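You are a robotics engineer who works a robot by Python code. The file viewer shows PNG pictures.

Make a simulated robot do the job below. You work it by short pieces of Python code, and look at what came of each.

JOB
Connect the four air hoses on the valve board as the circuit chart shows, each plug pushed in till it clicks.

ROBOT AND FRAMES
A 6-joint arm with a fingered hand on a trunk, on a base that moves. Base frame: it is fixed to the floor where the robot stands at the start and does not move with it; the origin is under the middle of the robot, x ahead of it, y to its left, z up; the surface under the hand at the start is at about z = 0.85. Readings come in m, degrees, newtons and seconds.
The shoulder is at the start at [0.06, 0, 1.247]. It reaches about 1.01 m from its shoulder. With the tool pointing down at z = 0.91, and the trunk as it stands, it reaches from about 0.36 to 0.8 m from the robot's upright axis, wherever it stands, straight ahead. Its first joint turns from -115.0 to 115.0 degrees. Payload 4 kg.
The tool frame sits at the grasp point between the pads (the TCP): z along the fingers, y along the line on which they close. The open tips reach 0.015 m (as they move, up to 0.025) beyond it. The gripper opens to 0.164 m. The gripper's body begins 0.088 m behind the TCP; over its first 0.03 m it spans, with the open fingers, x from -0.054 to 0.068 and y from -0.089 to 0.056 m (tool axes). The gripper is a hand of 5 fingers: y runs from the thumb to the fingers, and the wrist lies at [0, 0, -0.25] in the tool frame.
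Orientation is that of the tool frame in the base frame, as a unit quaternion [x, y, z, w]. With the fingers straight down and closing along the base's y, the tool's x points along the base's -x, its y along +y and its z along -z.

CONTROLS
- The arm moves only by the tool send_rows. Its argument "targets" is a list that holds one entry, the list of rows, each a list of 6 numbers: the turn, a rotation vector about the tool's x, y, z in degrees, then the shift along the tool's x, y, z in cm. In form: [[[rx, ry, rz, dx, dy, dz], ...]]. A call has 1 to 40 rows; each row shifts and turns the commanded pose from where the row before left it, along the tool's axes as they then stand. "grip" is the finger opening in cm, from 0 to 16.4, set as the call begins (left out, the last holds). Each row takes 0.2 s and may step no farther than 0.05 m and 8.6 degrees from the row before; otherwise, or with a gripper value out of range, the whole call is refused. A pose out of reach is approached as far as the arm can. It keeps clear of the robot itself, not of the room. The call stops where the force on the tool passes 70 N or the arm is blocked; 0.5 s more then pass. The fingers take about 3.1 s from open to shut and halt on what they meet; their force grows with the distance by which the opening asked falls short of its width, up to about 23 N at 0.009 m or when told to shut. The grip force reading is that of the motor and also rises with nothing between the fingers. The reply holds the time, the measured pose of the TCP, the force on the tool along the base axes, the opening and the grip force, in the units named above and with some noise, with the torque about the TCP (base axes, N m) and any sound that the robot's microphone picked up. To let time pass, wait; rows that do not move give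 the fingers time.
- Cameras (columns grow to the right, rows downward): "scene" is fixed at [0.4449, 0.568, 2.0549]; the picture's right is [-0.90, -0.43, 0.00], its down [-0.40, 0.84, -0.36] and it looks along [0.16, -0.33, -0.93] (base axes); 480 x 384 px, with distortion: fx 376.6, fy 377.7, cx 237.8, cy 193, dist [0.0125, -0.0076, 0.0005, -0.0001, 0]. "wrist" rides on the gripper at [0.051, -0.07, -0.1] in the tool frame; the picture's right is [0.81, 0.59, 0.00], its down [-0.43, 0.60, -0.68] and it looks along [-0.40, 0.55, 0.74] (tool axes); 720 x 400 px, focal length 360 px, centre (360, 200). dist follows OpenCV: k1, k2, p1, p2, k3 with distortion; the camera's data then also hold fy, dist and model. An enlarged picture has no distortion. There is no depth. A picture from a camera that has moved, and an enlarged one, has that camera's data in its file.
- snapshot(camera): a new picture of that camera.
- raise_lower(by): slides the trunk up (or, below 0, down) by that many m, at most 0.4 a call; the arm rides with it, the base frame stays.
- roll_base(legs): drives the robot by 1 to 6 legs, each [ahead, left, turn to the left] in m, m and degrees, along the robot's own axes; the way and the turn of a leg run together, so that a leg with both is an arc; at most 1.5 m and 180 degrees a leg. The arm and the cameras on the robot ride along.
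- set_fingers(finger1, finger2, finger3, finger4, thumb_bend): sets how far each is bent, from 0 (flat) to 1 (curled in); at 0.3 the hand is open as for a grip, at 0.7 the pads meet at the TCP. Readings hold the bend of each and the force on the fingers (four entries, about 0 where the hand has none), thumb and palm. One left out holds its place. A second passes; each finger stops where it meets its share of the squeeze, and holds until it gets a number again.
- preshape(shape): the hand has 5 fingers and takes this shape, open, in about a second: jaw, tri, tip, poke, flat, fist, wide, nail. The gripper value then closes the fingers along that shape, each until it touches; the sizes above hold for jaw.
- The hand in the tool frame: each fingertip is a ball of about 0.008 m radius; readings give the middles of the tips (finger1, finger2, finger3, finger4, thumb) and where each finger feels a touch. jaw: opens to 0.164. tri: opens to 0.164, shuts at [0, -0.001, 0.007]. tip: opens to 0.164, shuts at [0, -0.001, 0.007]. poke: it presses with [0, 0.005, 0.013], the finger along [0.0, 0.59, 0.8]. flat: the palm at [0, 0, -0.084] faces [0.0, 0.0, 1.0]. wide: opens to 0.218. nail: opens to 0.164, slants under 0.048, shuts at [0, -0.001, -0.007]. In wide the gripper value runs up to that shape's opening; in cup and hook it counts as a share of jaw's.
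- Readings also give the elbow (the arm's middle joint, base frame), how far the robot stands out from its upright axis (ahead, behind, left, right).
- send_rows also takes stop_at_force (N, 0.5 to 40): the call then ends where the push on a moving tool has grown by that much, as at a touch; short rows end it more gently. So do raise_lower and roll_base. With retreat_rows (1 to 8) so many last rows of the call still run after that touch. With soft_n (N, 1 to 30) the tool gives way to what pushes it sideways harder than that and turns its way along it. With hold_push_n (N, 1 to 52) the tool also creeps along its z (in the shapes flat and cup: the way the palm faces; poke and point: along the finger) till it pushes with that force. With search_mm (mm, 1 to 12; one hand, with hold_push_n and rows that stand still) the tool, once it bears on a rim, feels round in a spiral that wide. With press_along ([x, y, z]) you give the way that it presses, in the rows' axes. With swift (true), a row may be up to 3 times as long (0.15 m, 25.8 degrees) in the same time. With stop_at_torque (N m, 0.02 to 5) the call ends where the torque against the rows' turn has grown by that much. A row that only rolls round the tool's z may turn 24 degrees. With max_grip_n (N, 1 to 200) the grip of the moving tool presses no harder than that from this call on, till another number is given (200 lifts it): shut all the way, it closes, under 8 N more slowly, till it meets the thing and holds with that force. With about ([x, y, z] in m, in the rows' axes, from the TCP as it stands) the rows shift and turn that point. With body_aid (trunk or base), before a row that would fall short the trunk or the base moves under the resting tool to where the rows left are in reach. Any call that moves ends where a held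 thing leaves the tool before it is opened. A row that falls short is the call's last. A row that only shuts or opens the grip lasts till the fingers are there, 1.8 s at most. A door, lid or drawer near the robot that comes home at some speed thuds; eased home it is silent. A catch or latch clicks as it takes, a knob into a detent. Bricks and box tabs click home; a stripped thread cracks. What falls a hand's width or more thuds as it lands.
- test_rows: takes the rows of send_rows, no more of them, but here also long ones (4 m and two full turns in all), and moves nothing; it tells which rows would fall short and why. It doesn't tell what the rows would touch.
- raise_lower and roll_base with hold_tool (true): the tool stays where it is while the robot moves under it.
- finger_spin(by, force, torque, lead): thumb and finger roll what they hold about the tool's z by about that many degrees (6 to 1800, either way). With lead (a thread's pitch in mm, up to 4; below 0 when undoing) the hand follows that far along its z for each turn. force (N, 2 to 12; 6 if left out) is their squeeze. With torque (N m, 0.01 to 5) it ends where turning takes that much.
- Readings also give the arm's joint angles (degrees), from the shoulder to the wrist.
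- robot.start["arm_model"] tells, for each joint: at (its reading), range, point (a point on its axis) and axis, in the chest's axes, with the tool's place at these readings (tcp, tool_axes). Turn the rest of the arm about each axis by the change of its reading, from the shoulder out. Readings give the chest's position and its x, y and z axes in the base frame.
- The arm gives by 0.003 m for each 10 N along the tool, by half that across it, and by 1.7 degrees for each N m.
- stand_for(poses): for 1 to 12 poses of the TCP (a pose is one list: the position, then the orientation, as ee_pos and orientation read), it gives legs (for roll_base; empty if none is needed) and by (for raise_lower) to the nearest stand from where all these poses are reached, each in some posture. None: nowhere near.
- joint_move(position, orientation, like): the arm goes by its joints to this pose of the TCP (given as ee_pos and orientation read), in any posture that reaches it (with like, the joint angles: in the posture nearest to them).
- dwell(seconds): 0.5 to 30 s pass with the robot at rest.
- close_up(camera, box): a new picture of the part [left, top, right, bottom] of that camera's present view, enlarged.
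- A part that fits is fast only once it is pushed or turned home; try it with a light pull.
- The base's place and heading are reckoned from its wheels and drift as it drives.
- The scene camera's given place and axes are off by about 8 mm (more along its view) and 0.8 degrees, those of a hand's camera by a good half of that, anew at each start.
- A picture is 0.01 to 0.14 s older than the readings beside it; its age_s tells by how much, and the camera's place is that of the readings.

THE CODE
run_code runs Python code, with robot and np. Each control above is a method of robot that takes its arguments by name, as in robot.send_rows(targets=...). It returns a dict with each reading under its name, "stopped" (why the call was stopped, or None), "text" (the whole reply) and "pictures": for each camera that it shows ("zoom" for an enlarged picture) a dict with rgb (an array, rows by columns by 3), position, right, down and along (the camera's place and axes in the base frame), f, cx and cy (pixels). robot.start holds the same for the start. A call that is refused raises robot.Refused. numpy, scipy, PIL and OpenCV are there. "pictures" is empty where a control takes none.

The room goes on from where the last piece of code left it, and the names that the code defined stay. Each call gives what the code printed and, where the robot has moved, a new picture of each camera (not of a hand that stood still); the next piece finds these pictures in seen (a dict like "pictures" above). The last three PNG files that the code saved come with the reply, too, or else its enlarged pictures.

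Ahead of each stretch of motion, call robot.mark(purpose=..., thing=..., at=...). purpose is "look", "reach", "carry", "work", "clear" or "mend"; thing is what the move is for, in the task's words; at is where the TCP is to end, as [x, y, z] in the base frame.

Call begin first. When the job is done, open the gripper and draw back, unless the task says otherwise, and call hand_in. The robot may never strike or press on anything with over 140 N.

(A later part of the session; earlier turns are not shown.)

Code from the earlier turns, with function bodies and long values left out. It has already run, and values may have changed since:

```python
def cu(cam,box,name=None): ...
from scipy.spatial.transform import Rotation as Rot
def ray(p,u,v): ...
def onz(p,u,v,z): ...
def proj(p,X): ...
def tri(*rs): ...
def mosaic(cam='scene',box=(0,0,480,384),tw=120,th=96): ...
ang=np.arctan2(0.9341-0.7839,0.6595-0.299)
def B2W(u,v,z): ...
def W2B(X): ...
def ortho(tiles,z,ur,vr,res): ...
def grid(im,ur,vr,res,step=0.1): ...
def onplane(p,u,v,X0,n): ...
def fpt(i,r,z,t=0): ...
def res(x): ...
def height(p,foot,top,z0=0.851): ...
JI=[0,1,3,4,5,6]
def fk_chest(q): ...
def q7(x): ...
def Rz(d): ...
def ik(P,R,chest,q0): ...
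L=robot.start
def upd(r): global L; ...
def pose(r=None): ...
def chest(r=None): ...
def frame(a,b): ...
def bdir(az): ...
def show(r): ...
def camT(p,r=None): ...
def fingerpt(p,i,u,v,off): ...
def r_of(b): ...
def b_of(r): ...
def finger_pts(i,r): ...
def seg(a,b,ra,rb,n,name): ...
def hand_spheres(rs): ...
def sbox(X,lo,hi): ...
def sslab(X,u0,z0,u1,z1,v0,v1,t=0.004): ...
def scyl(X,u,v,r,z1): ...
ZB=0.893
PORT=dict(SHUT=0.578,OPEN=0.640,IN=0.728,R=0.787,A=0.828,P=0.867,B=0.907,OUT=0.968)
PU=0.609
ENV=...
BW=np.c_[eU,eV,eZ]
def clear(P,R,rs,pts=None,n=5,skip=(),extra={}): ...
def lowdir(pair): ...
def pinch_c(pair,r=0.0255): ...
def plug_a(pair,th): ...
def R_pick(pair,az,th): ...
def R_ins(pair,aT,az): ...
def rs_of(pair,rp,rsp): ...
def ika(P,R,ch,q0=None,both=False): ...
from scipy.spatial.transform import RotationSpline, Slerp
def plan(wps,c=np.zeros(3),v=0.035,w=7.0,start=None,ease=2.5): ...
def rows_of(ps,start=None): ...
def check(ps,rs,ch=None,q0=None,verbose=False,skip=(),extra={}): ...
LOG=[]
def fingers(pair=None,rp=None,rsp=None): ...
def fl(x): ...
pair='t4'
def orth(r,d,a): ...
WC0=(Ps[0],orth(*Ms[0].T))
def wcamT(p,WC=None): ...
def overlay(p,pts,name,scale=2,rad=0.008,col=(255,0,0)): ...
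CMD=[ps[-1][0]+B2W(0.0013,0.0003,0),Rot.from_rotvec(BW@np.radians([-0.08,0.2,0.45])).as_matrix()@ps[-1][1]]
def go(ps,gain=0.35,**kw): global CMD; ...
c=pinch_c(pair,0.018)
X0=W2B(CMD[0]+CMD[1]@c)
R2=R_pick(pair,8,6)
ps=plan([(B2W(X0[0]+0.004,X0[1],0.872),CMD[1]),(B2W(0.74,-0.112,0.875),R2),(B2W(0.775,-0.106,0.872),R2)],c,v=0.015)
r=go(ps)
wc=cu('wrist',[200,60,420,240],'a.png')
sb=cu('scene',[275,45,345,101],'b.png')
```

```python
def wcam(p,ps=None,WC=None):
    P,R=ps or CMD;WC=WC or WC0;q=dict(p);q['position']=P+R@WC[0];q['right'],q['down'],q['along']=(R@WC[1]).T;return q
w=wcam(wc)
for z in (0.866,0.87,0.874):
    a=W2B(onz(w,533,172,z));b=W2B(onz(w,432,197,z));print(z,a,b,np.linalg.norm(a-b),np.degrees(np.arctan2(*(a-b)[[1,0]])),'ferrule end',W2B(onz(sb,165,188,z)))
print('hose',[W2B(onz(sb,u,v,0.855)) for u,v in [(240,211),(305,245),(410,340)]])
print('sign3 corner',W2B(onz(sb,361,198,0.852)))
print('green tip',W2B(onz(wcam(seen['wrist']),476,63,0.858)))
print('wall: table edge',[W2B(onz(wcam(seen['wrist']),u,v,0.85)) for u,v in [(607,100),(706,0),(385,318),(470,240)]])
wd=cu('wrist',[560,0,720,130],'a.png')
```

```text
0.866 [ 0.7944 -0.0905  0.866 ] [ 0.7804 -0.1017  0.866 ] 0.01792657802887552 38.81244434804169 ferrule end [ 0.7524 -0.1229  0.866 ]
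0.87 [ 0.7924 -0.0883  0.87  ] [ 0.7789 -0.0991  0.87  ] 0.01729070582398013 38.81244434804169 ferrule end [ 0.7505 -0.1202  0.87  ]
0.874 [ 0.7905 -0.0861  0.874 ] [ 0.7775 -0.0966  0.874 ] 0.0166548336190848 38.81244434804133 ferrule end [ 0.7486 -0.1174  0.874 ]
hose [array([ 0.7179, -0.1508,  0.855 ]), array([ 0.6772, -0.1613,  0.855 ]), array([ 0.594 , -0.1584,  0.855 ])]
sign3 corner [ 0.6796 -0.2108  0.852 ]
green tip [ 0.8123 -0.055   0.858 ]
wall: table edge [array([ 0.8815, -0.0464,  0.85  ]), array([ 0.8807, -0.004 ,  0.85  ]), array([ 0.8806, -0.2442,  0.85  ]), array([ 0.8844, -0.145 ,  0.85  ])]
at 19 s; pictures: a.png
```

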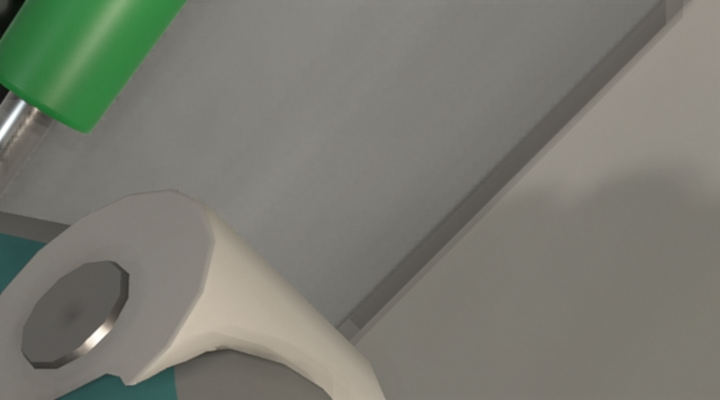

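```python
cP=CMD[1].T@(B2W(0.772,-0.106,0.869)-CMD[0]);print(cP)
R3=Rz(-26)@CMD[1]
ps=plan([(B2W(0.774,-0.116,0.8595),R3)],cP,v=0.01,w=6)
check(ps,rs_of(pair,0.018,0.032))
robot.mark(purpose='carry',thing='red hose plug, clear of the scrap tray',at=fl(ps[-1][0]))
r=go(ps)
r=fingers(pair,0.034,None)
wc=cu('wrist',[200,60,420,240],'a.png')
sb=cu('scene',[275,45,345,101],'b.png')
```

```text
[-0.0097 -0.0144  0.01  ]
7 rows; qmin [33. 74. 45. -1. 52. 16.] qmax [33. 76. 48.  3. 53. 44.] maxstep [0. 0. 1. 1. 0. 5.] end [33. 76. 45. -1. 53. 44.] 
    [(5, 'table', 'f5tip', 5), (18, 'sign3', 'f3prox', 6), (31, 'wall', 'f2prox', 1), (68, 'scrap', 'f5prox', 0), (167, 'jaws', 'cam', 0)]
t 20.9 stopped None B [ 0.7902 -0.1202  0.8741] F [0.4, 1.3, 3.0] T [0.07, 0.01, 0.02] q [33.5, 75.9, 0.0, 44.5, -0.8, 53.5, 43.8]
  bend [0.58, 0.58, 0.58, 0.71, 0.67] ff [0.0, 0.0, 0.0, 5.2, 3.8, 0.1] gap 0.0174 gf 4.5 {'touch': [None, None, None, [-0.0045, -0.0042, 0.0119], [-0.0012, -0.0164, 0.0131]]}
  meas-cmd mm [1.1 1.4 2.8] deg [ 0.09  0.21 -0.05]
t 22.0 stopped None B [ 0.7889 -0.1202  0.8731] F [0.6, 0.4, 0.5] T [0.02, -0.03, -0.01] q [33.5, 76.0, 0.0, 44.5, -0.9, 53.3, 43.7]
  bend [0.58, 0.58, 0.58, 0.59, 0.57] ff [0.0, 0.0, 0.0, 0.0, 0.0, 0.0] gap 0.0247 gf 0.1 {}
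  r [0.0317 0.032  0.0323 0.0302 0.0358] z [0.0067 0.0068 0.0064 0.0064 0.0078] pair dist 0.0394
at 22 s; pictures: scene, wrist, a.png, b.png
```

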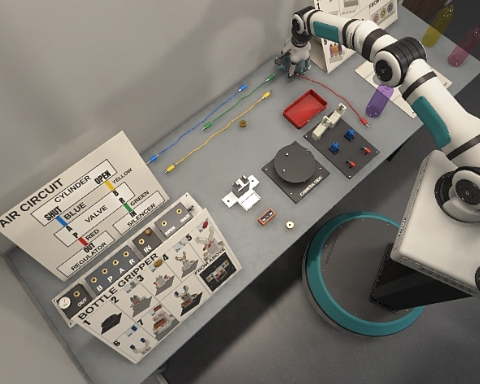

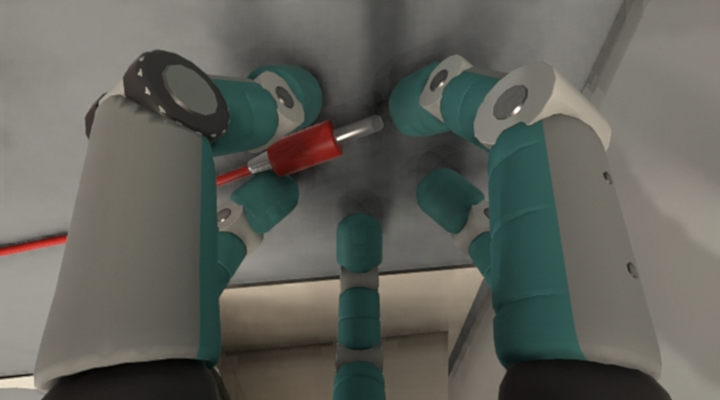

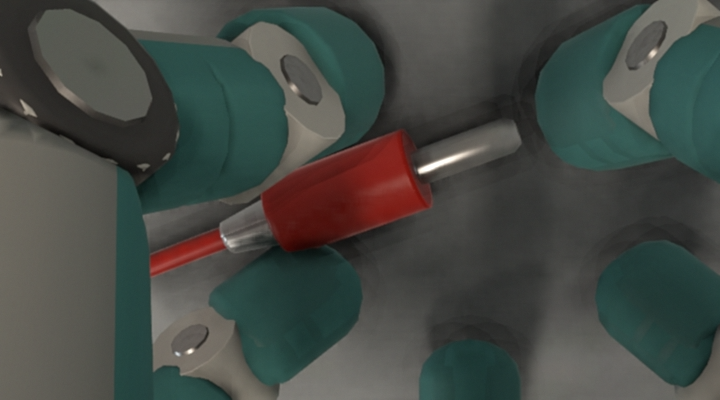

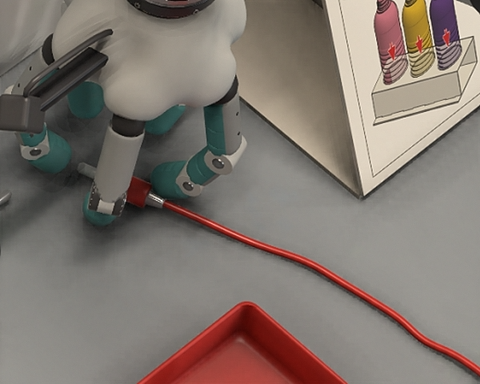

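```python
w=wcam(wc)
pts=[W2B(onz(w,u,v,0.8575)) for u,v in [(517,133),(418,168),(272,222),(224,238)]]
print(pts,[np.linalg.norm(pts[i+1]-pts[i]) for i in range(3)],np.degrees(np.arctan2(*(pts[0]-pts[3])[[1,0]])))
print('dia',np.linalg.norm(onz(w,401,130,0.8575)-onz(w,430,205,0.8575)))
p2=[W2B(onz(sb,u,v,0.8575)) for u,v in [(80,167),(164,204)]];print(p2,np.degrees(np.arctan2(*(p2[0]-p2[1])[[1,0]])))
print(tri(ray(w,517,133),ray(sb,80,167)),tri(ray(w,224,238),ray(sb,164,204)))
print([W2B(CMD[0]+CMD[1]@t) for t in np.array(L['fingertips'])])
```

```text
[array([ 0.7976, -0.1033,  0.8575]), array([ 0.7812, -0.109 ,  0.8575]), array([ 0.7557, -0.1183,  0.8575]), array([ 0.747 , -0.1212,  0.8575])] [np.float64(0.017336298599675386), np.float64(0.02721716198869441), np.float64(0.009167867200536433)] 19.387096999146397
dia 0.01572955519361006
[array([ 0.799 , -0.1031,  0.8575]), array([ 0.7489, -0.1205,  0.8575])] 19.12101577056741
(array([ 0.697 , -0.3992,  0.8617]), [0.0002, 0.0002]) (array([ 0.6445, -0.3973,  0.8602]), [0.0002, 0.0002])
[array([ 0.8086, -0.0963,  0.8657]), array([ 0.8202, -0.1311,  0.8679]), array([ 0.7896, -0.1541,  0.866 ]), array([ 0.7613, -0.1316,  0.8623]), array([ 0.769 , -0.093 ,  0.8604])]
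at 22 s; pictures: none, as the robot has not moved
```

```python
ENV['sign3']=lambda X:np.maximum(sbox(X,[0.678,-0.65,0.85],[0.87,-0.208,1.115]),-(X[:,0]-0.678)*0.869+(X[:,2]-0.853)*0.494)
c=pinch_c(pair,0.027);X0=W2B(CMD[0]+CMD[1]@c);print(X0)
R4=R_pick(pair,19,50)
ps=plan([(B2W(X0[0],X0[1],0.878),Slerp([0,1],Rot.from_matrix([CMD[1],R4]))(0.15).as_matrix()),(B2W(0.766,-0.1146,0.882),R4)],c,v=0.02,w=6)
check(ps,[0.032]*5)
Pg=B2W(0.766,-0.1146,0.859)-R4@c
print(clear(Pg,R4,rs_of(pair,0.027,0.02),ika(Pg,R4,chest())[1]))
print(robot.test_rows(targets=[rows_of(ps)])['text'])
```

```text
[ 0.7692 -0.1151  0.862 ]
12 rows; qmin [  34.   59.   44.   -1.   16. -104.] qmax [ 43.  76.  88. 110.  53.  44.] maxstep [ 1.  4.  7. 23.  8. 27.] end [  43.   60.   88.  110.   31. -104.] 
    [(8, 'table', 'f4tip', 0), (14, 'sign3', 'palm', 11), (27, 'scrap', 'f5prox', 11), (34, 'wall', 'f2prox', 0), (68, 'jaws', 'cam', 11)]
[(1, 'table', 'f4tip'), (14, 'sign3', 'palm'), (16, 'scrap', 'f5prox'), (65, 'jaws', 'wrist'), (75, 'bottle', 'wrist')]
every row is in reach
fingertips at the last pose, as now bent (base frame): [[0.685, -0.371, 0.907], [0.698, -0.402, 0.925], [0.681, -0.432, 0.908], [0.658, -0.419, 0.879], [0.66, -0.379, 0.878]]
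at 22 s; pictures: scene, wrist
```

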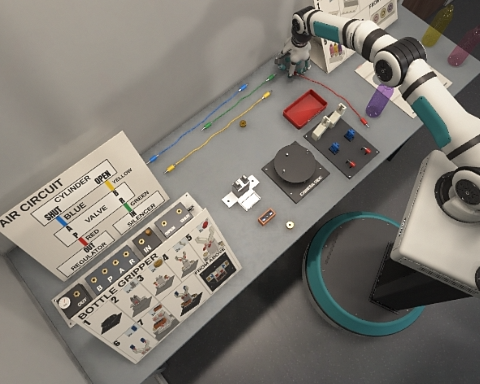

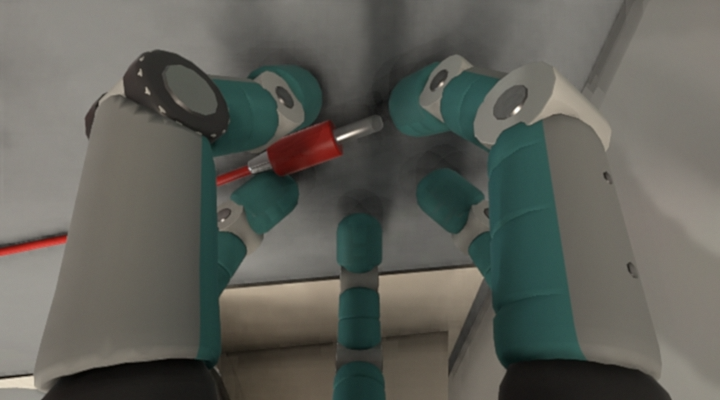

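```python
R4=R_pick(pair,17,50)
ps=plan([(B2W(X0[0],X0[1],0.878),Slerp([0,1],Rot.from_matrix([CMD[1],R4]))(0.15).as_matrix()),(B2W(0.766,-0.1146,0.882),R4)],c,v=0.02,w=4.2)
check(ps,[0.032]*5)
robot.mark(purpose='reach',thing='red hose plug',at=fl(B2W(0.766,-0.1146,0.859)-R4@c))
go(ps)
r=fingers(pair,0.0275,0.022);print(r['fingertips'])
wc=cu('wrist',[160,40,440,240],'a.png')
sb=cu('scene',[275,50,325,90],'b.png')
```

```text
16 rows; qmin [  33.   58.   44.   -1.   15. -106.] qmax [ 42.  76.  89. 114.  53.  44.] maxstep [ 1.  3.  6. 18.  6. 21.] end [  42.   60.   89.  114.   30. -106.] 
    [(6, 'table', 'f4tip', 0), (16, 'sign3', 'palm', 15), (27, 'scrap', 'f5prox', 15), (34, 'wall', 'f2prox', 0), (70, 'jaws', 'cam', 15)]
t 25.9 stopped None B [ 0.773  -0.1114  0.904 ] F [-0.1, 0.6, 0.6] T [0.0, -0.04, 0.02] q [42.4, 59.5, 0.0, 89.6, 113.5, 30.0, -105.9]
  bend [0.58, 0.58, 0.58, 0.57, 0.57] ff [0.0, 0.0, 0.0, 0.0, 0.1, 0.0] gap 0.0247 gf 0.0 {}
  meas-cmd mm [-1.3  0.7  0.8] deg [ 0.23 -0.04 -0.24]
t 26.7 stopped None B [ 0.7731 -0.1112  0.904 ] F [0.0, -0.5, 0.0] T [0.0, 0.0, 0.02] q [42.3, 59.5, 0.0, 89.5, 113.5, 30.0, -105.8]
  bend [0.63, 0.63, 0.63, 0.6, 0.6] ff [0.0, 0.0, 0.1, 0.0, 0.0, 0.0] gap 0.0152 gf 0.1 {}
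  r [0.0215 0.0221 0.0224 0.028  0.0279] z [0.0061 0.0062 0.0071 0.0075 0.0064] pair dist 0.032
[[0.0202, -0.0073, 0.0061], [0.0133, 0.0176, 0.0062], [-0.0133, 0.018, 0.0071], [-0.0265, -0.0091, 0.0075], [-0.0006, -0.0279, 0.0064]]
at 27 s; pictures: scene, wrist, a.png, b.png
```

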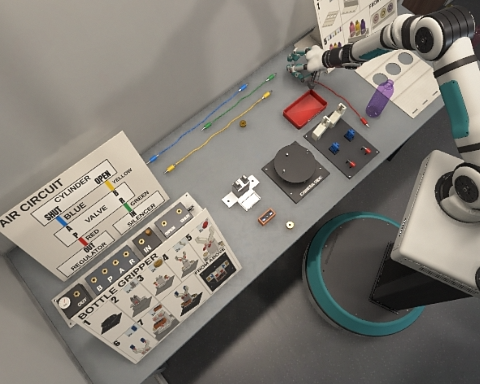

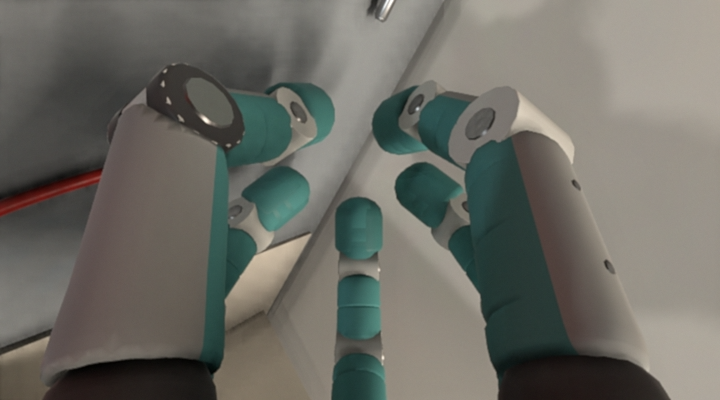

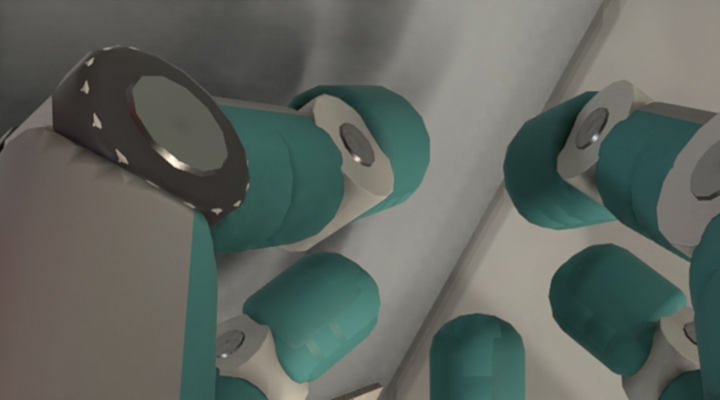

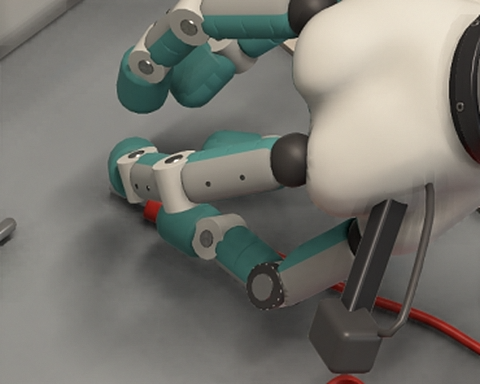

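```python
c=pinch_c(pair,0.028)
ps=plan([(B2W(0.7665,-0.1145,0.872),R4)],c,v=0.01,ease=0)+plan([(B2W(0.7665,-0.1145,0.856),R4)],c,v=0.002,ease=0,start=(B2W(0.7665,-0.1145,0.872)-R4@c,R4))
r=go(ps,stop_at_force=2.0)
print([W2B(CMD[0]+CMD[1]@t) for t in np.array(L['fingertips'])])
wc=cu('wrist',[160,40,440,240],'a.png')
sb=cu('scene',[275,50,325,90],'b.png')
```

```text
t 29.8 stopped stopped in row 10: the force on the tool changed by as much as was asked; the commanded pose now lies on the row's line, as far along as the tool got B [ 0.7758 -0.1121  0.8816] F [1.2, 0.4, 2.3] T [-0.06, 0.04, 0.02] q [42.2, 62.8, 0.0, 87.0, 115.0, 30.1, -107.6]
  bend [0.63, 0.63, 0.63, 0.6, 0.6] ff [0.0, 0.0, 0.0, 2.2, 0.1, 0.0] gap 0.0151 gf 0.7 {'touch': [None, None, None, [-0.0463, -0.0198, -0.0022], None]}
  meas-cmd mm [ 0.5 -0.3  0. ] deg [ 0.    0.03 -0.33]
[array([ 0.7774, -0.0896,  0.8822]), array([ 0.7933, -0.1059,  0.8945]), array([ 0.7909, -0.1294,  0.8822]), array([ 0.7714, -0.1298,  0.8592]), array([ 0.7612, -0.0995,  0.8599])]
at 30 s; pictures: scene, wrist, a.png, b.png
```

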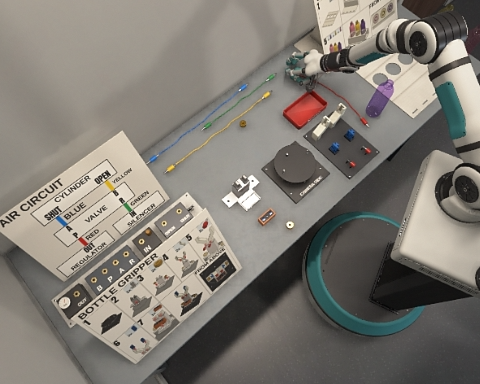

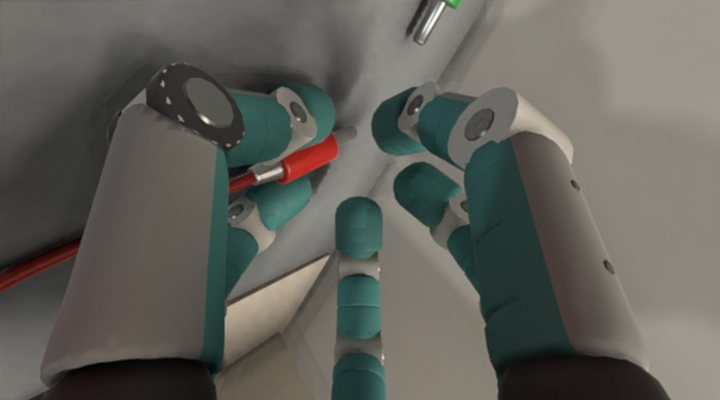

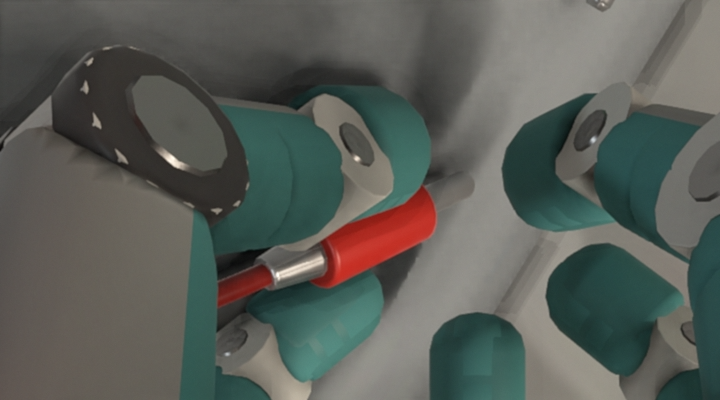

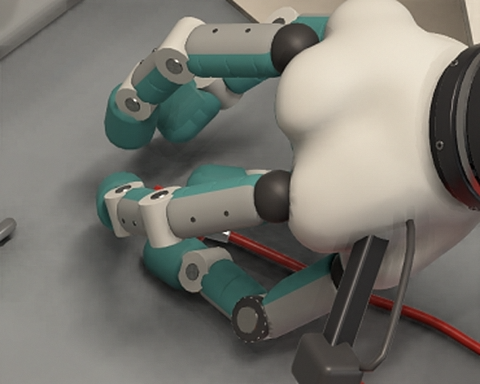

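```python
r=fingers(pair,0.016,None);print(r['fingertips'])
wc=cu('wrist',[160,40,440,240],'a.png')
sb=cu('scene',[275,50,325,90],'b.png')
```

```text
t 31.1 stopped None B [ 0.7758 -0.1122  0.8823] F [0.0, 0.5, 4.6] T [0.02, -0.07, 0.0] q [42.3, 62.8, 0.0, 87.0, 115.0, 30.4, -107.5]
  bend [0.63, 0.63, 0.63, 0.63, 0.66] ff [0.0, 0.0, 0.0, 0.0, 4.4, 0.0] gap 0.0066 gf 2.2 {'touch': [None, None, None, None, [-0.0057, -0.015, 0.0121]]}
  r [0.0215 0.0221 0.0224 0.0207 0.0113] z [0.0061 0.0062 0.0071 0.0076 0.0049] pair dist 0.0203
[[0.0202, -0.0073, 0.0061], [0.0133, 0.0176, 0.0062], [-0.0133, 0.018, 0.0071], [-0.0192, -0.0078, 0.0076], [0.0006, -0.0113, 0.0049]]
at 31 s; pictures: scene, wrist, a.png, b.png
```

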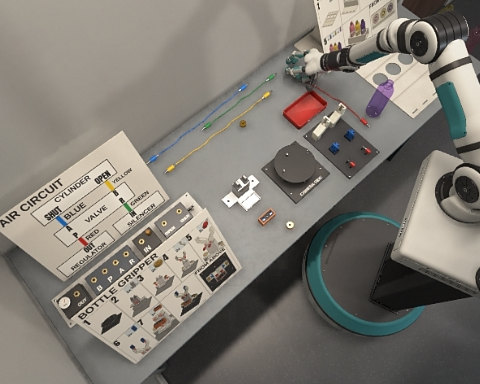

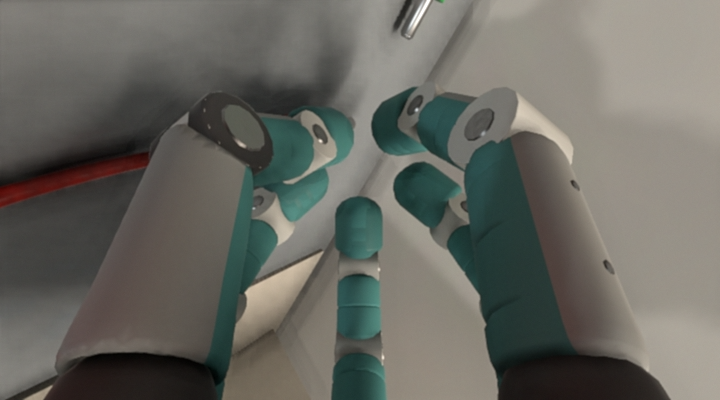

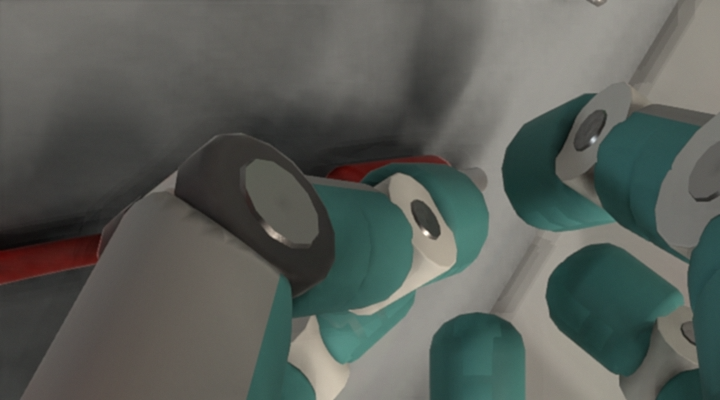

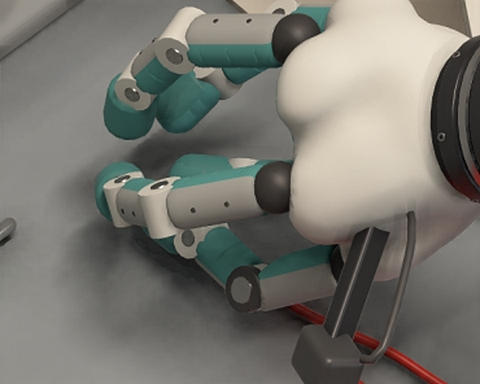

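```python
robot.mark(purpose='mend',thing='red hose plug',at=fl(CMD[0]+[0,0,0.025]))
r=fingers(pair,0.031,None)
wc=cu('wrist',[160,40,440,240],'a.png')
def chest_at(u,v,head_b=0,z=1.46):  # heading relative to the bench's u axis
    return B2W(u,v,z),Rz(head_b-np.degrees(ang))
for pr in ('34','23','12'):
    R=R_pick(pr,17,47);P=B2W(0.766,-0.108,0.859)-R@pinch_c(pr);s=ika(P,R,chest())
    print(pr,'pick',np.round(s[0]),clear(P,R,rs_of(pr,0.027,0.022),s[1]))
    for port in ('OUT','P'):
      for az in (-110,-90,-70):
        R=R_ins(pr,plug_a(pr,47),az);P=B2W(PU,PORT[port],ZB+0.035)-R@pinch_c(pr,0.02)
        s=ika(P,R,chest_at(0.15,0.55,22),both=True)
        print('   ',port,az,[np.round(x[JI]) for x in s[0]],clear(P,R,rs_of(pr,0.02,0.018),s[1],n=3))
```

```text
t 32.8 stopped None B [ 0.7757 -0.1127  0.8846] F [-1.7, 0.2, 7.1] T [-0.03, 0.26, 0.0] q [42.2, 62.6, 0.0, 87.1, 114.6, 30.1, -107.1]
  bend [0.63, 0.63, 0.63, 0.57, 0.58] ff [0.0, 0.0, 0.0, 5.0, 3.2, 0.1] gap 0.0191 gf 3.9 {'touch': [None, None, None, [-0.0532, -0.0215, -0.0042], [-0.0044, -0.0355, 0.0164]]}
  r [0.0215 0.0221 0.0224 0.0347 0.034 ] z [0.0061 0.0062 0.0071 0.005  0.0068] pair dist 0.0415
34 pick [ 41.  63.   0.  86. 110.  27. -30.] [(0, 'table', 'f3tip'), (17, 'scrap', 'f4prox'), (23, 'sign3', 'palm'), (60, 'jaws', 'wrist'), (83, 'wall', 'f1tip')]
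    OUT -110 [array([-11.,  76., 102., 142.,  41., 110.]), array([-11.,  76., 102., -38., -41., -70.])] [(-5, 'bsign', 'wrist'), (4, 'blocks', 'f1tip'), (17, 'rib2', 'wrist')]
    OUT -90 [array([ -5.,  78.,  93., 108.,  39., 121.]), array([ -5.,  78.,  93., -72., -39., -59.])] [(4, 'blocks', 'f1tip'), (21, 'gauge', 'f3tip'), (33, 'air', 'cam')]
    OUT -70 [array([ -3.,  81.,  81.,  76.,  44., 134.]), array([  -3.,   81.,   81., -104.,  -44.,  -46.])] [(-12, 'air', 'cam'), (4, 'blocks', 'f1tip'), (18, 'gauge', 'f4tip')]
    P -110 [array([  3.,  76., 109., 133.,  46., 103.]), array([  3.,  76., 109., -47., -46., -77.])] [(-5, 'bsign', 'wrist'), (4, 'blocks', 'f1tip'), (11, 'rib1', 'wrist')]
    P -90 [array([  7.,  76., 100., 101.,  42., 114.]), array([  7.,  76., 100., -79., -42., -66.])] [(4, 'blocks', 'f1tip'), (33, 'air', 'cam'), (39, 'cone', 'cam')]
    P -70 [array([  8.,  79.,  88.,  71.,  46., 126.]), array([   8.,   79.,   88., -109.,  -46.,  -54.])] [(-12, 'air', 'cam'), (4, 'blocks', 'f1tip'), (47, 'table', 'f1tip')]
23 pick [ 41.  63.   0.  86. 110.  27.  42.] [(0, 'table', 'f2tip'), (13, 'sign3', 'cam'), (17, 'scrap', 'f3prox'), (60, 'jaws', 'wrist'), (83, 'wall', 'f5tip')]
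    OUT -110 [array([ -11.,   76.,  102.,  142.,   41., -178.]), array([-11.,  76., 102., -38., -41.,   2.])] [(-5, 'bsign', 'wrist'), (4, 'blocks', 'f5tip'), (4, 'rib2', 'cam')]
    OUT -90 [array([  -5.,   78.,   93.,  108.,   39., -167.]), array([ -5.,  78.,  93., -72., -39.,  13.])] [(4, 'blocks', 'f5tip'), (21, 'gauge', 'f2tip'), (43, 'rib2', 'f1prox')]
    OUT -70 [array([  -3.,   81.,   81.,   76.,   44., -154.]), array([  -3.,   81.,   81., -104.,  -44.,   26.])] [(4, 'blocks', 'f5tip'), (18, 'gauge', 'f3tip'), (32, 'air', 'f4prox')]
    P -110 [array([  3.,  76., 109., 133.,  46., 175.]), array([  3.,  76., 109., -47., -46.,  -5.])] [(-5, 'bsign', 'wrist'), (4, 'blocks', 'f5tip'), (11, 'rib1', 'wrist')]
    P -90 [array([   7.,   76.,  100.,  101.,   42., -174.]), array([  7.,  76., 100., -79., -42.,   6.])] [(4, 'blocks', 'f5tip'), (46, 'air', 'f4prox'), (47, 'table', 'f5tip')]
    P -70 [array([   8.,   79.,   88.,   71.,   46., -162.]), array([   8.,   79.,   88., -109.,  -46.,   18.])] [(4, 'blocks', 'f5tip'), (16, 'cone', 'cam'), (32, 'air', 'f4prox')]
12 pick [  41.   63.    0.   86.  110.   27. -246.] [(-5, 'sign3', 'cam'), (0, 'table', 'f1tip'), (17, 'scrap', 'f2prox'), (60, 'jaws', 'wrist'), (83, 'wall', 'f4tip')]
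    OUT -110 [array([ -11.,   76.,  102.,  142.,   41., -106.]), array([-11.,  76., 102., -38., -41.,  74.])] [(-5, 'bsign', 'wrist'), (4, 'blocks', 'f4tip'), (17, 'rib2', 'wrist')]
    OUT -90 [array([ -5.,  78.,  93., 108.,  39., -95.]), array([ -5.,  78.,  93., -72., -39.,  85.])] [(-4, 'rib2', 'cam'), (4, 'blocks', 'f4tip'), (21, 'gauge', 'f1tip')]
    OUT -70 [array([ -3.,  81.,  81.,  76.,  44., -82.]), array([  -3.,   81.,   81., -104.,  -44.,   98.])] [(4, 'blocks', 'f4tip'), (18, 'gauge', 'f2tip'), (28, 'rib2', 'cam')]
    P -110 [array([   3.,   76.,  109.,  133.,   46., -113.]), array([  3.,  76., 109., -47., -46.,  67.])] [(-5, 'bsign', 'wrist'), (4, 'blocks', 'f4tip'), (11, 'rib1', 'wrist')]
    P -90 [array([   7.,   76.,  100.,  101.,   42., -102.]), array([  7.,  76., 100., -79., -42.,  78.])] [(4, 'blocks', 'f4tip'), (32, 'bsign', 'cam'), (46, 'air', 'f3prox')]
    P -70 [array([  8.,  79.,  88.,  71.,  46., -90.]), array([   8.,   79.,   88., -109.,  -46.,   90.])] [(4, 'blocks', 'f4tip'), (32, 'air', 'f3prox'), (47, 'table', 'f4tip')]
at 33 s; pictures: scene, wrist, a.png
```

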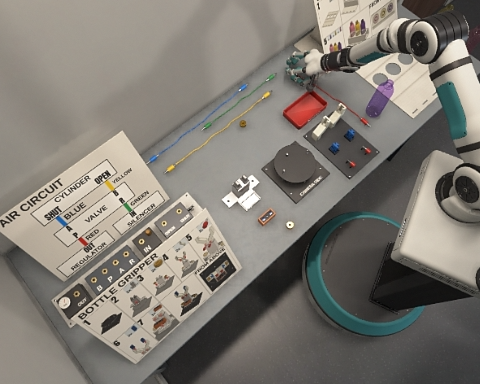

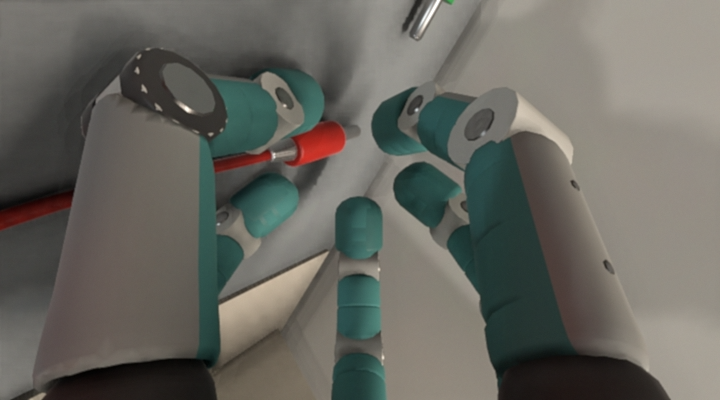

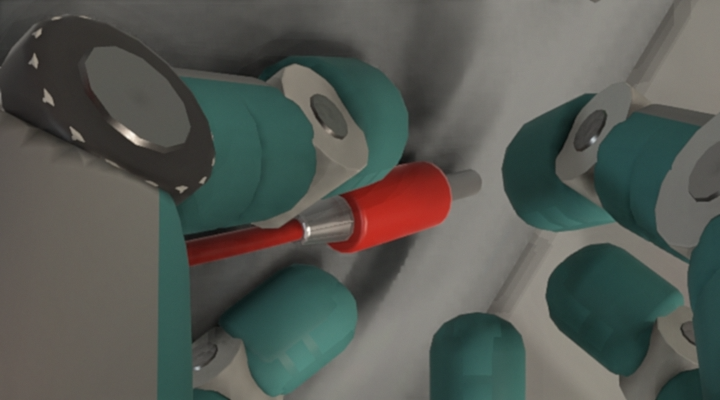

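```python
w=wcam(wc,pose())
pts=[W2B(onz(w,u,v,0.860)) for u,v in [(476,182),(342,222),(303,230)]];print(pts)
c=pinch_c('t4',0.03);X0=W2B(CMD[0]+CMD[1]@c);print(X0)
pair='34';R5=R_pick(pair,14,45);c5=pinch_c(pair,0.028)
Pend=B2W(0.768,-0.111,0.885)-R5@c5
ps=plan([(CMD[0]+[0,0,0.022],Slerp([0,1],Rot.from_matrix([CMD[1],R5]))(0.08).as_matrix()),(Pend,R5)],v=0.02,w=7.5)
check(ps,rs_of('t4',0.032,0.022))
robot.mark(purpose='mend',thing='red hose plug',at=fl(Pend))
go(ps)
r=fingers(pair,0.028,0.024);print(r['fingertips'])
wc=cu('wrist',[160,100,440,300],'a.png')
sb=cu('scene',[275,50,325,90],'b.png')
```

```text
[array([ 0.8022, -0.1053,  0.86  ]), array([ 0.7623, -0.1141,  0.86  ]), array([ 0.753 , -0.1153,  0.86  ])]
[ 0.7655 -0.1148  0.8585]
13 rows; qmin [  40.   59.   87.  106.   23. -107.] qmax [ 42.  63.  89. 115.  30. -23.] maxstep [0. 2. 1. 2. 1. 9.] end [ 40.  59.  88. 106.  23. -23.] 
    [(5, 'table', 'f4tip', 0), (16, 'sign3', 'palm', 0), (19, 'scrap', 'f5prox', 0), (62, 'jaws', 'wrist', 0), (78, 'wall', 'f1tip', 12)]
t 33.9 stopped stopped in row 3: the held thing left the tool; the commanded pose is now the measured one B [ 0.7767 -0.1105  0.8917] F [0.0, -0.5, -0.2] T [0.02, -0.01, -0.01] q [42.1, 61.3, 0.0, 88.2, 114.8, 29.9, -104.5]
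  bend [0.63, 0.63, 0.63, 0.58, 0.59] ff [0.0, 0.0, 0.1, 0.0, 0.0, 0.0] gap 0.0215 gf 0.2 {}
  meas-cmd mm [ 1.4  1.3 -1.2] deg [ 0.4  -0.08 -0.3 ]
t 34.8 stopped None B [ 0.7767 -0.1102  0.8915] F [0.0, -0.6, 0.9] T [0.0, 0.04, 0.02] q [42.1, 61.4, 0.0, 88.1, 114.9, 29.9, -104.4]
  bend [0.62, 0.62, 0.6, 0.6, 0.62] ff [0.0, 0.0, 0.1, 0.1, 0.0, 0.0] gap 0.0135 gf 0.0 {}
  r [0.0241 0.0241 0.0288 0.028  0.0237] z [0.0072 0.0066 0.0065 0.0059 0.0073] pair dist 0.033
[[0.0231, -0.0067, 0.0072], [0.0134, 0.02, 0.0066], [-0.0176, 0.0228, 0.0065], [-0.0265, -0.009, 0.0059], [0.0006, -0.0237, 0.0073]]
at 35 s; pictures: scene, wrist, a.png, b.png
```

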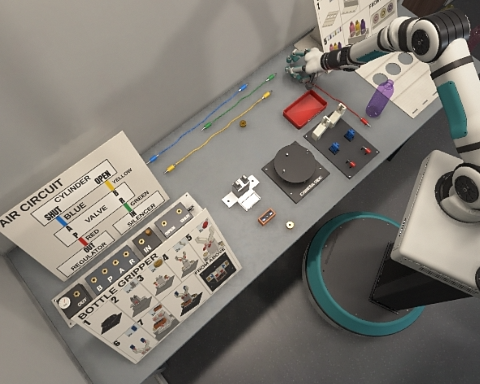

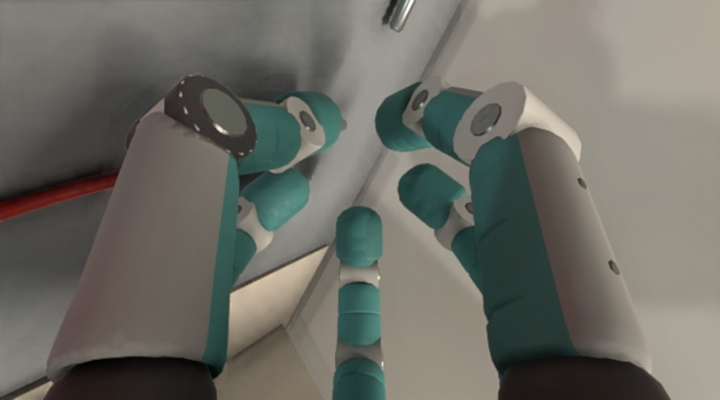

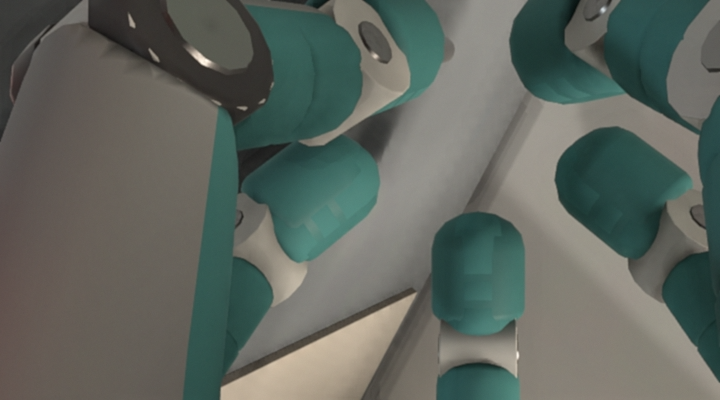

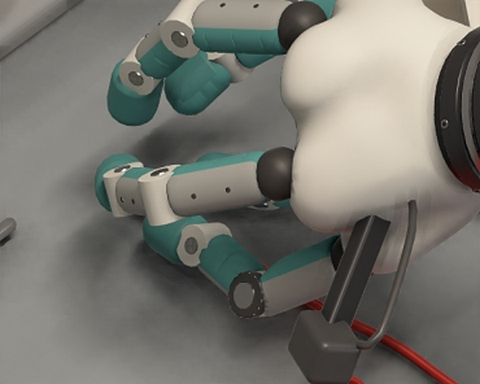

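```python
CMD=list(pose())
ps=plan([(CMD[0]+[0,0,0.014],Slerp([0,1],Rot.from_matrix([CMD[1],R5]))(0.08).as_matrix()),(Pend,R5)],v=0.02,w=7.5)
check(ps,rs_of(pair,0.028,0.024))
go(ps)
wc=cu('wrist',[160,140,440,340],'a.png')
sb=cu('scene',[275,50,325,90],'b.png')
```

```text
12 rows; qmin [  40.   58.   88.  107.   23. -104.] qmax [ 42.  61.  89. 115.  30. -24.] maxstep [0. 1. 1. 2. 1. 9.] end [ 40.  58.  88. 107.  23. -24.] 
    [(17, 'table', 'f4tip', 0), (19, 'sign3', 'palm', 0), (29, 'scrap', 'f5prox', 0), (65, 'jaws', 'wrist', 0), (77, 'wall', 'f1tip', 10)]
t 37.5 stopped None B [ 0.7768 -0.1087  0.9066] F [-0.4, 0.2, -0.2] T [0.0, -0.02, -0.02] q [40.3, 58.2, 0.0, 88.1, 105.8, 22.7, -23.0]
  bend [0.62, 0.62, 0.6, 0.6, 0.62] ff [0.0, 0.0, 0.0, 0.1, 0.0, 0.0] gap 0.0135 gf 0.2 {}
  meas-cmd mm [-2.  -0.4  0.6] deg [-0.24  0.13  0.14]
at 37 s; pictures: scene, wrist, a.png, b.png
```

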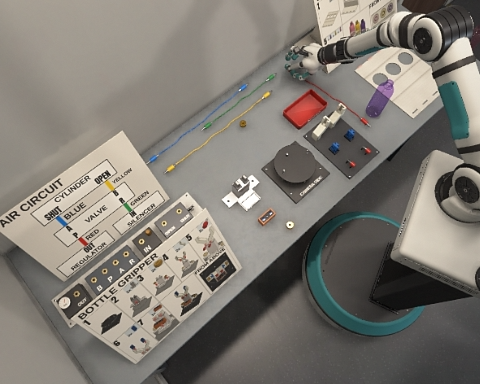

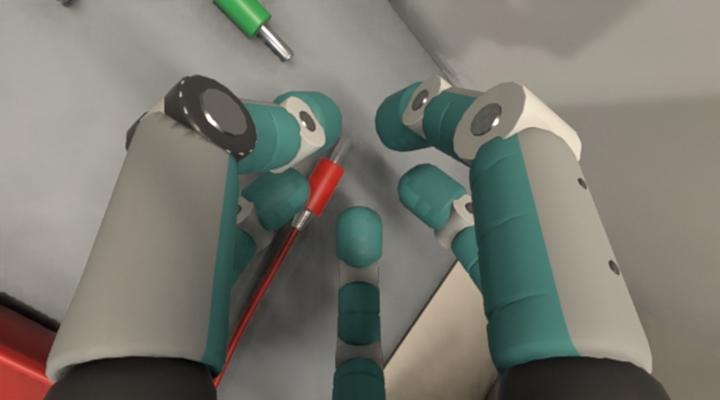

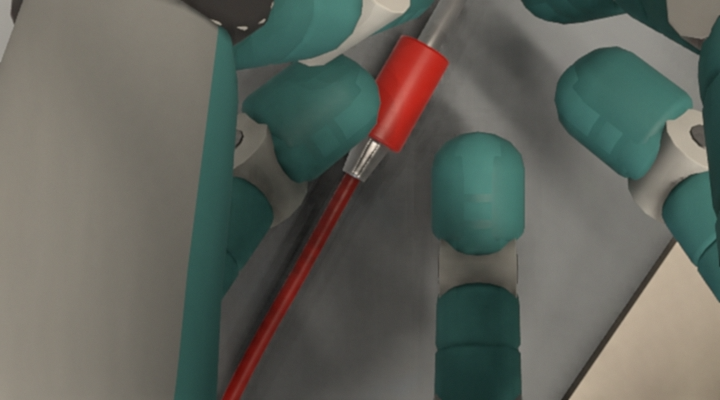

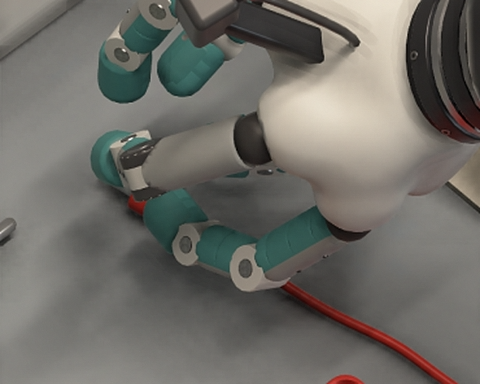

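```python
w=wcam(wc)
pts=[W2B(onz(w,u,v,0.859)) for u,v in [(426,49),(381,141),(353,176)]];print(pts,np.degrees(np.arctan2(*(pts[0]-pts[2])[[1,0]])),np.linalg.norm(pts[0]-pts[1]))
az=np.degrees(np.arctan2(*(pts[0]-pts[2])[[1,0]]))
G=pts[0]+(pts[1]-pts[0])*0.68;print(G)
R5=R_pick(pair,az,45)
def descend(G,R,c,z0=0.870,z1=0.853,F=3.0):
    a=plan([(B2W(G[0],G[1],z0),R)],c,v=0.012,ease=0)
    return go(a+plan([(B2W(G[0],G[1],z1),R)],c,v=0.002,ease=0,start=a[-1]),stop_at_force=F)
robot.mark(purpose='reach',thing='red hose plug',at=fl(B2W(G[0],G[1],0.858)-R5@c5))
r=descend(G,R5,c5)
print(r['fingertips'],[W2B(CMD[0]+CMD[1]@t) for t in np.array(L['fingertips'])])
wc=cu('wrist',[200,100,480,300],'a.png')
```

```text
[array([ 0.7889, -0.1076,  0.859 ]), array([ 0.7644, -0.1136,  0.859 ]), array([ 0.7537, -0.1137,  0.859 ])] 9.743531515613103 0.025199304220400825
[ 0.7722 -0.1117  0.859 ]
t 40.4 stopped stopped in row 11: the force on the tool changed by as much as was asked; the commanded pose now lies on the row's line, as far along as the tool got B [ 0.7834 -0.1109  0.8796] F [-0.2, -0.3, 5.2] T [0.0, 0.02, 0.03] q [39.2, 61.5, 0.0, 86.3, 115.7, 20.5, -28.7]
  bend [0.62, 0.62, 0.6, 0.6, 0.62] ff [0.0, 0.0, 2.0, 2.4, 0.0, 0.0] gap 0.0135 gf 2.2 {'touch': [None, None, [-0.024, 0.0269, 0.0122], [-0.0342, -0.0047, 0.012], None]}
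  meas-cmd mm [ 0.3 -1.1 -0. ] deg [0.16 0.57 0.3 ]
[[0.0231, -0.0067, 0.0072], [0.0134, 0.02, 0.0066], [-0.0176, 0.0228, 0.0065], [-0.027, -0.0073, 0.0067], [0.0006, -0.0237, 0.0073]] [array([ 0.805 , -0.1068,  0.8915]), array([ 0.7962, -0.131 ,  0.8796]), array([ 0.7739, -0.1279,  0.8582]), array([ 0.7689, -0.0967,  0.8583]), array([ 0.79  , -0.0859,  0.8801])]
at 40 s; pictures: scene, wrist, a.png
```

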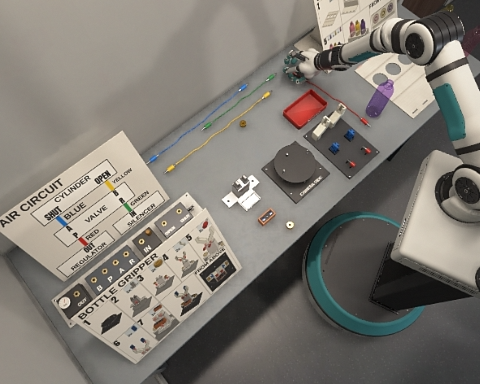

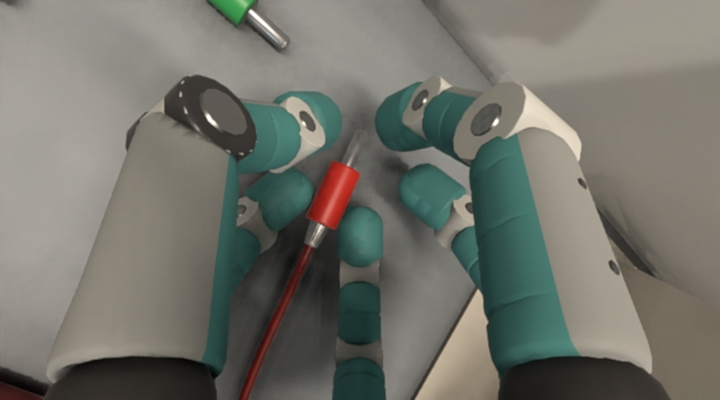

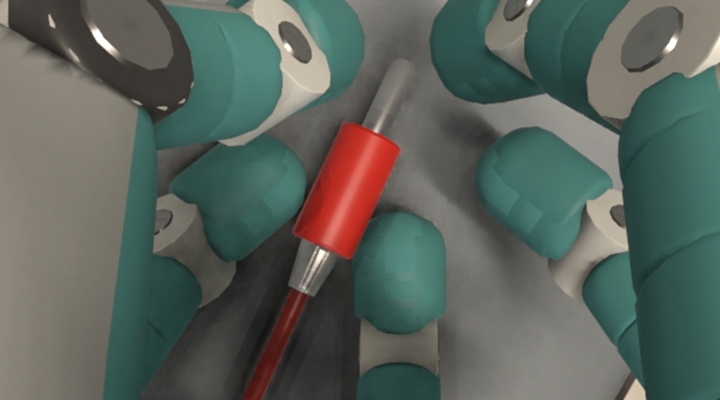

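```python
r=fingers(pair,0.0235,None);print(r['fingertips'],[W2B(CMD[0]+CMD[1]@t) for t in np.array(L['fingertips'])[2:4]])
wc=cu('wrist',[200,100,480,300],'a.png')
```

```text
t 41.7 stopped None B [ 0.7814 -0.1099  0.8794] F [0.0, -0.5, 0.4] T [0.02, 0.0, 0.0] q [39.2, 61.6, 0.0, 86.3, 115.9, 20.5, -28.9]
  bend [0.62, 0.62, 0.61, 0.61, 0.62] ff [0.1, 0.0, 0.0, 0.4, 0.0, 0.1] gap 0.0135 gf 0.1 {'touch': [None, None, None, [-0.0316, -0.0029, 0.0113], None]}
  r [0.0241 0.0241 0.0262 0.0266 0.0237] z [0.0072 0.0066 0.0055 0.006  0.0073] pair dist 0.0284
[[0.0231, -0.0067, 0.0072], [0.0134, 0.02, 0.0066], [-0.0161, 0.0207, 0.0055], [-0.0259, -0.006, 0.006], [0.0006, -0.0237, 0.0073]] [array([ 0.7743, -0.1262,  0.8604]), array([ 0.7691, -0.0983,  0.8593])]
at 42 s; pictures: scene, wrist, a.png
```

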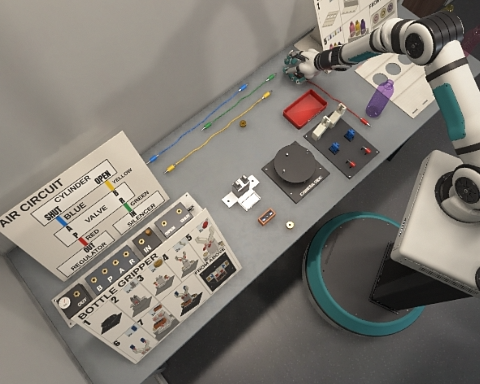

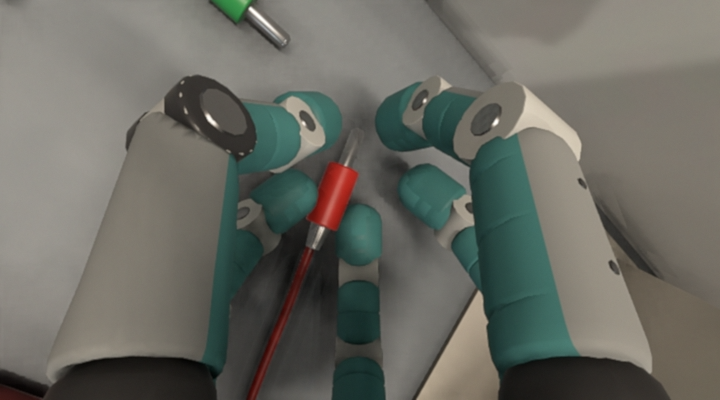

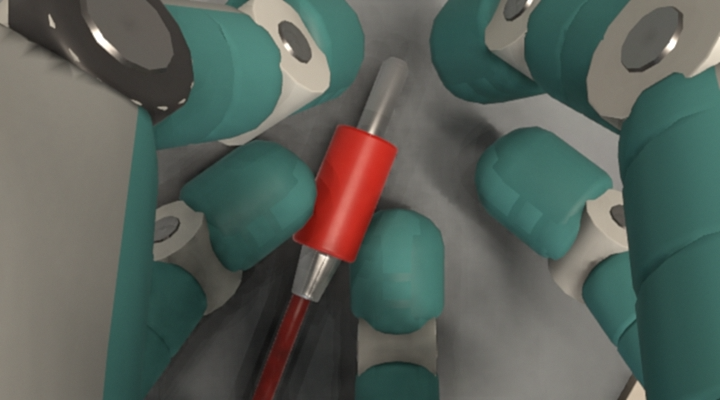

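```python
def shift(du=0,dv=0,dz=0,n=1,**kw):
    d=B2W(du,dv,dz);return go([(CMD[0]+d*(i+1)/n,CMD[1]) for i in range(n)],**kw)
shift(dz=-0.002)
r=fingers(pair,0.019,None);print(r['fingertips'],[W2B(CMD[0]+CMD[1]@t) for t in np.array(L['fingertips'])[2:4]])
wc=cu('wrist',[200,100,480,300],'a.png')
```

```text
t 42.8 stopped None B [ 0.7821 -0.1114  0.8776] F [-0.3, 1.2, -0.2] T [-0.02, 0.01, 0.02] q [39.2, 61.8, 0.0, 86.2, 116.1, 20.6, -29.2]
  bend [0.62, 0.62, 0.62, 0.62, 0.62] ff [0.1, 0.0, 0.3, 0.3, 0.0, 0.0] gap 0.0135 gf 0.4 {'touch': [None, None, [-0.0193, 0.0184, 0.01], [-0.0209, -0.0011, 0.0081], None]}
  meas-cmd mm [-1.1 -1.6 -0. ] deg [0.15 0.68 0.3 ]
t 43.9 stopped None B [ 0.7821 -0.1114  0.8774] F [0.4, 0.0, 0.6] T [-0.02, 0.0, 0.01] q [39.3, 61.8, 0.0, 86.2, 116.1, 20.6, -29.2]
  bend [0.62, 0.62, 0.63, 0.63, 0.62] ff [0.0, 0.0, 3.8, 3.8, 0.1, 0.1] gap 0.0135 gf 4.0 {'touch': [None, None, [-0.0169, 0.0122, 0.0085], [-0.0204, -0.002, 0.0075], None]}
  r [0.0241 0.0241 0.0224 0.0223 0.0237] z [0.0072 0.0066 0.0063 0.0072 0.0073] pair dist 0.0265
[[0.0231, -0.0067, 0.0072], [0.0134, 0.02, 0.0066], [-0.0141, 0.0174, 0.0063], [-0.0207, -0.0082, 0.0072], [0.0006, -0.0237, 0.0073]] [array([ 0.7761, -0.1239,  0.8599]), array([ 0.7733, -0.0976,  0.8605])]
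at 44 s; pictures: scene, wrist, a.png
```

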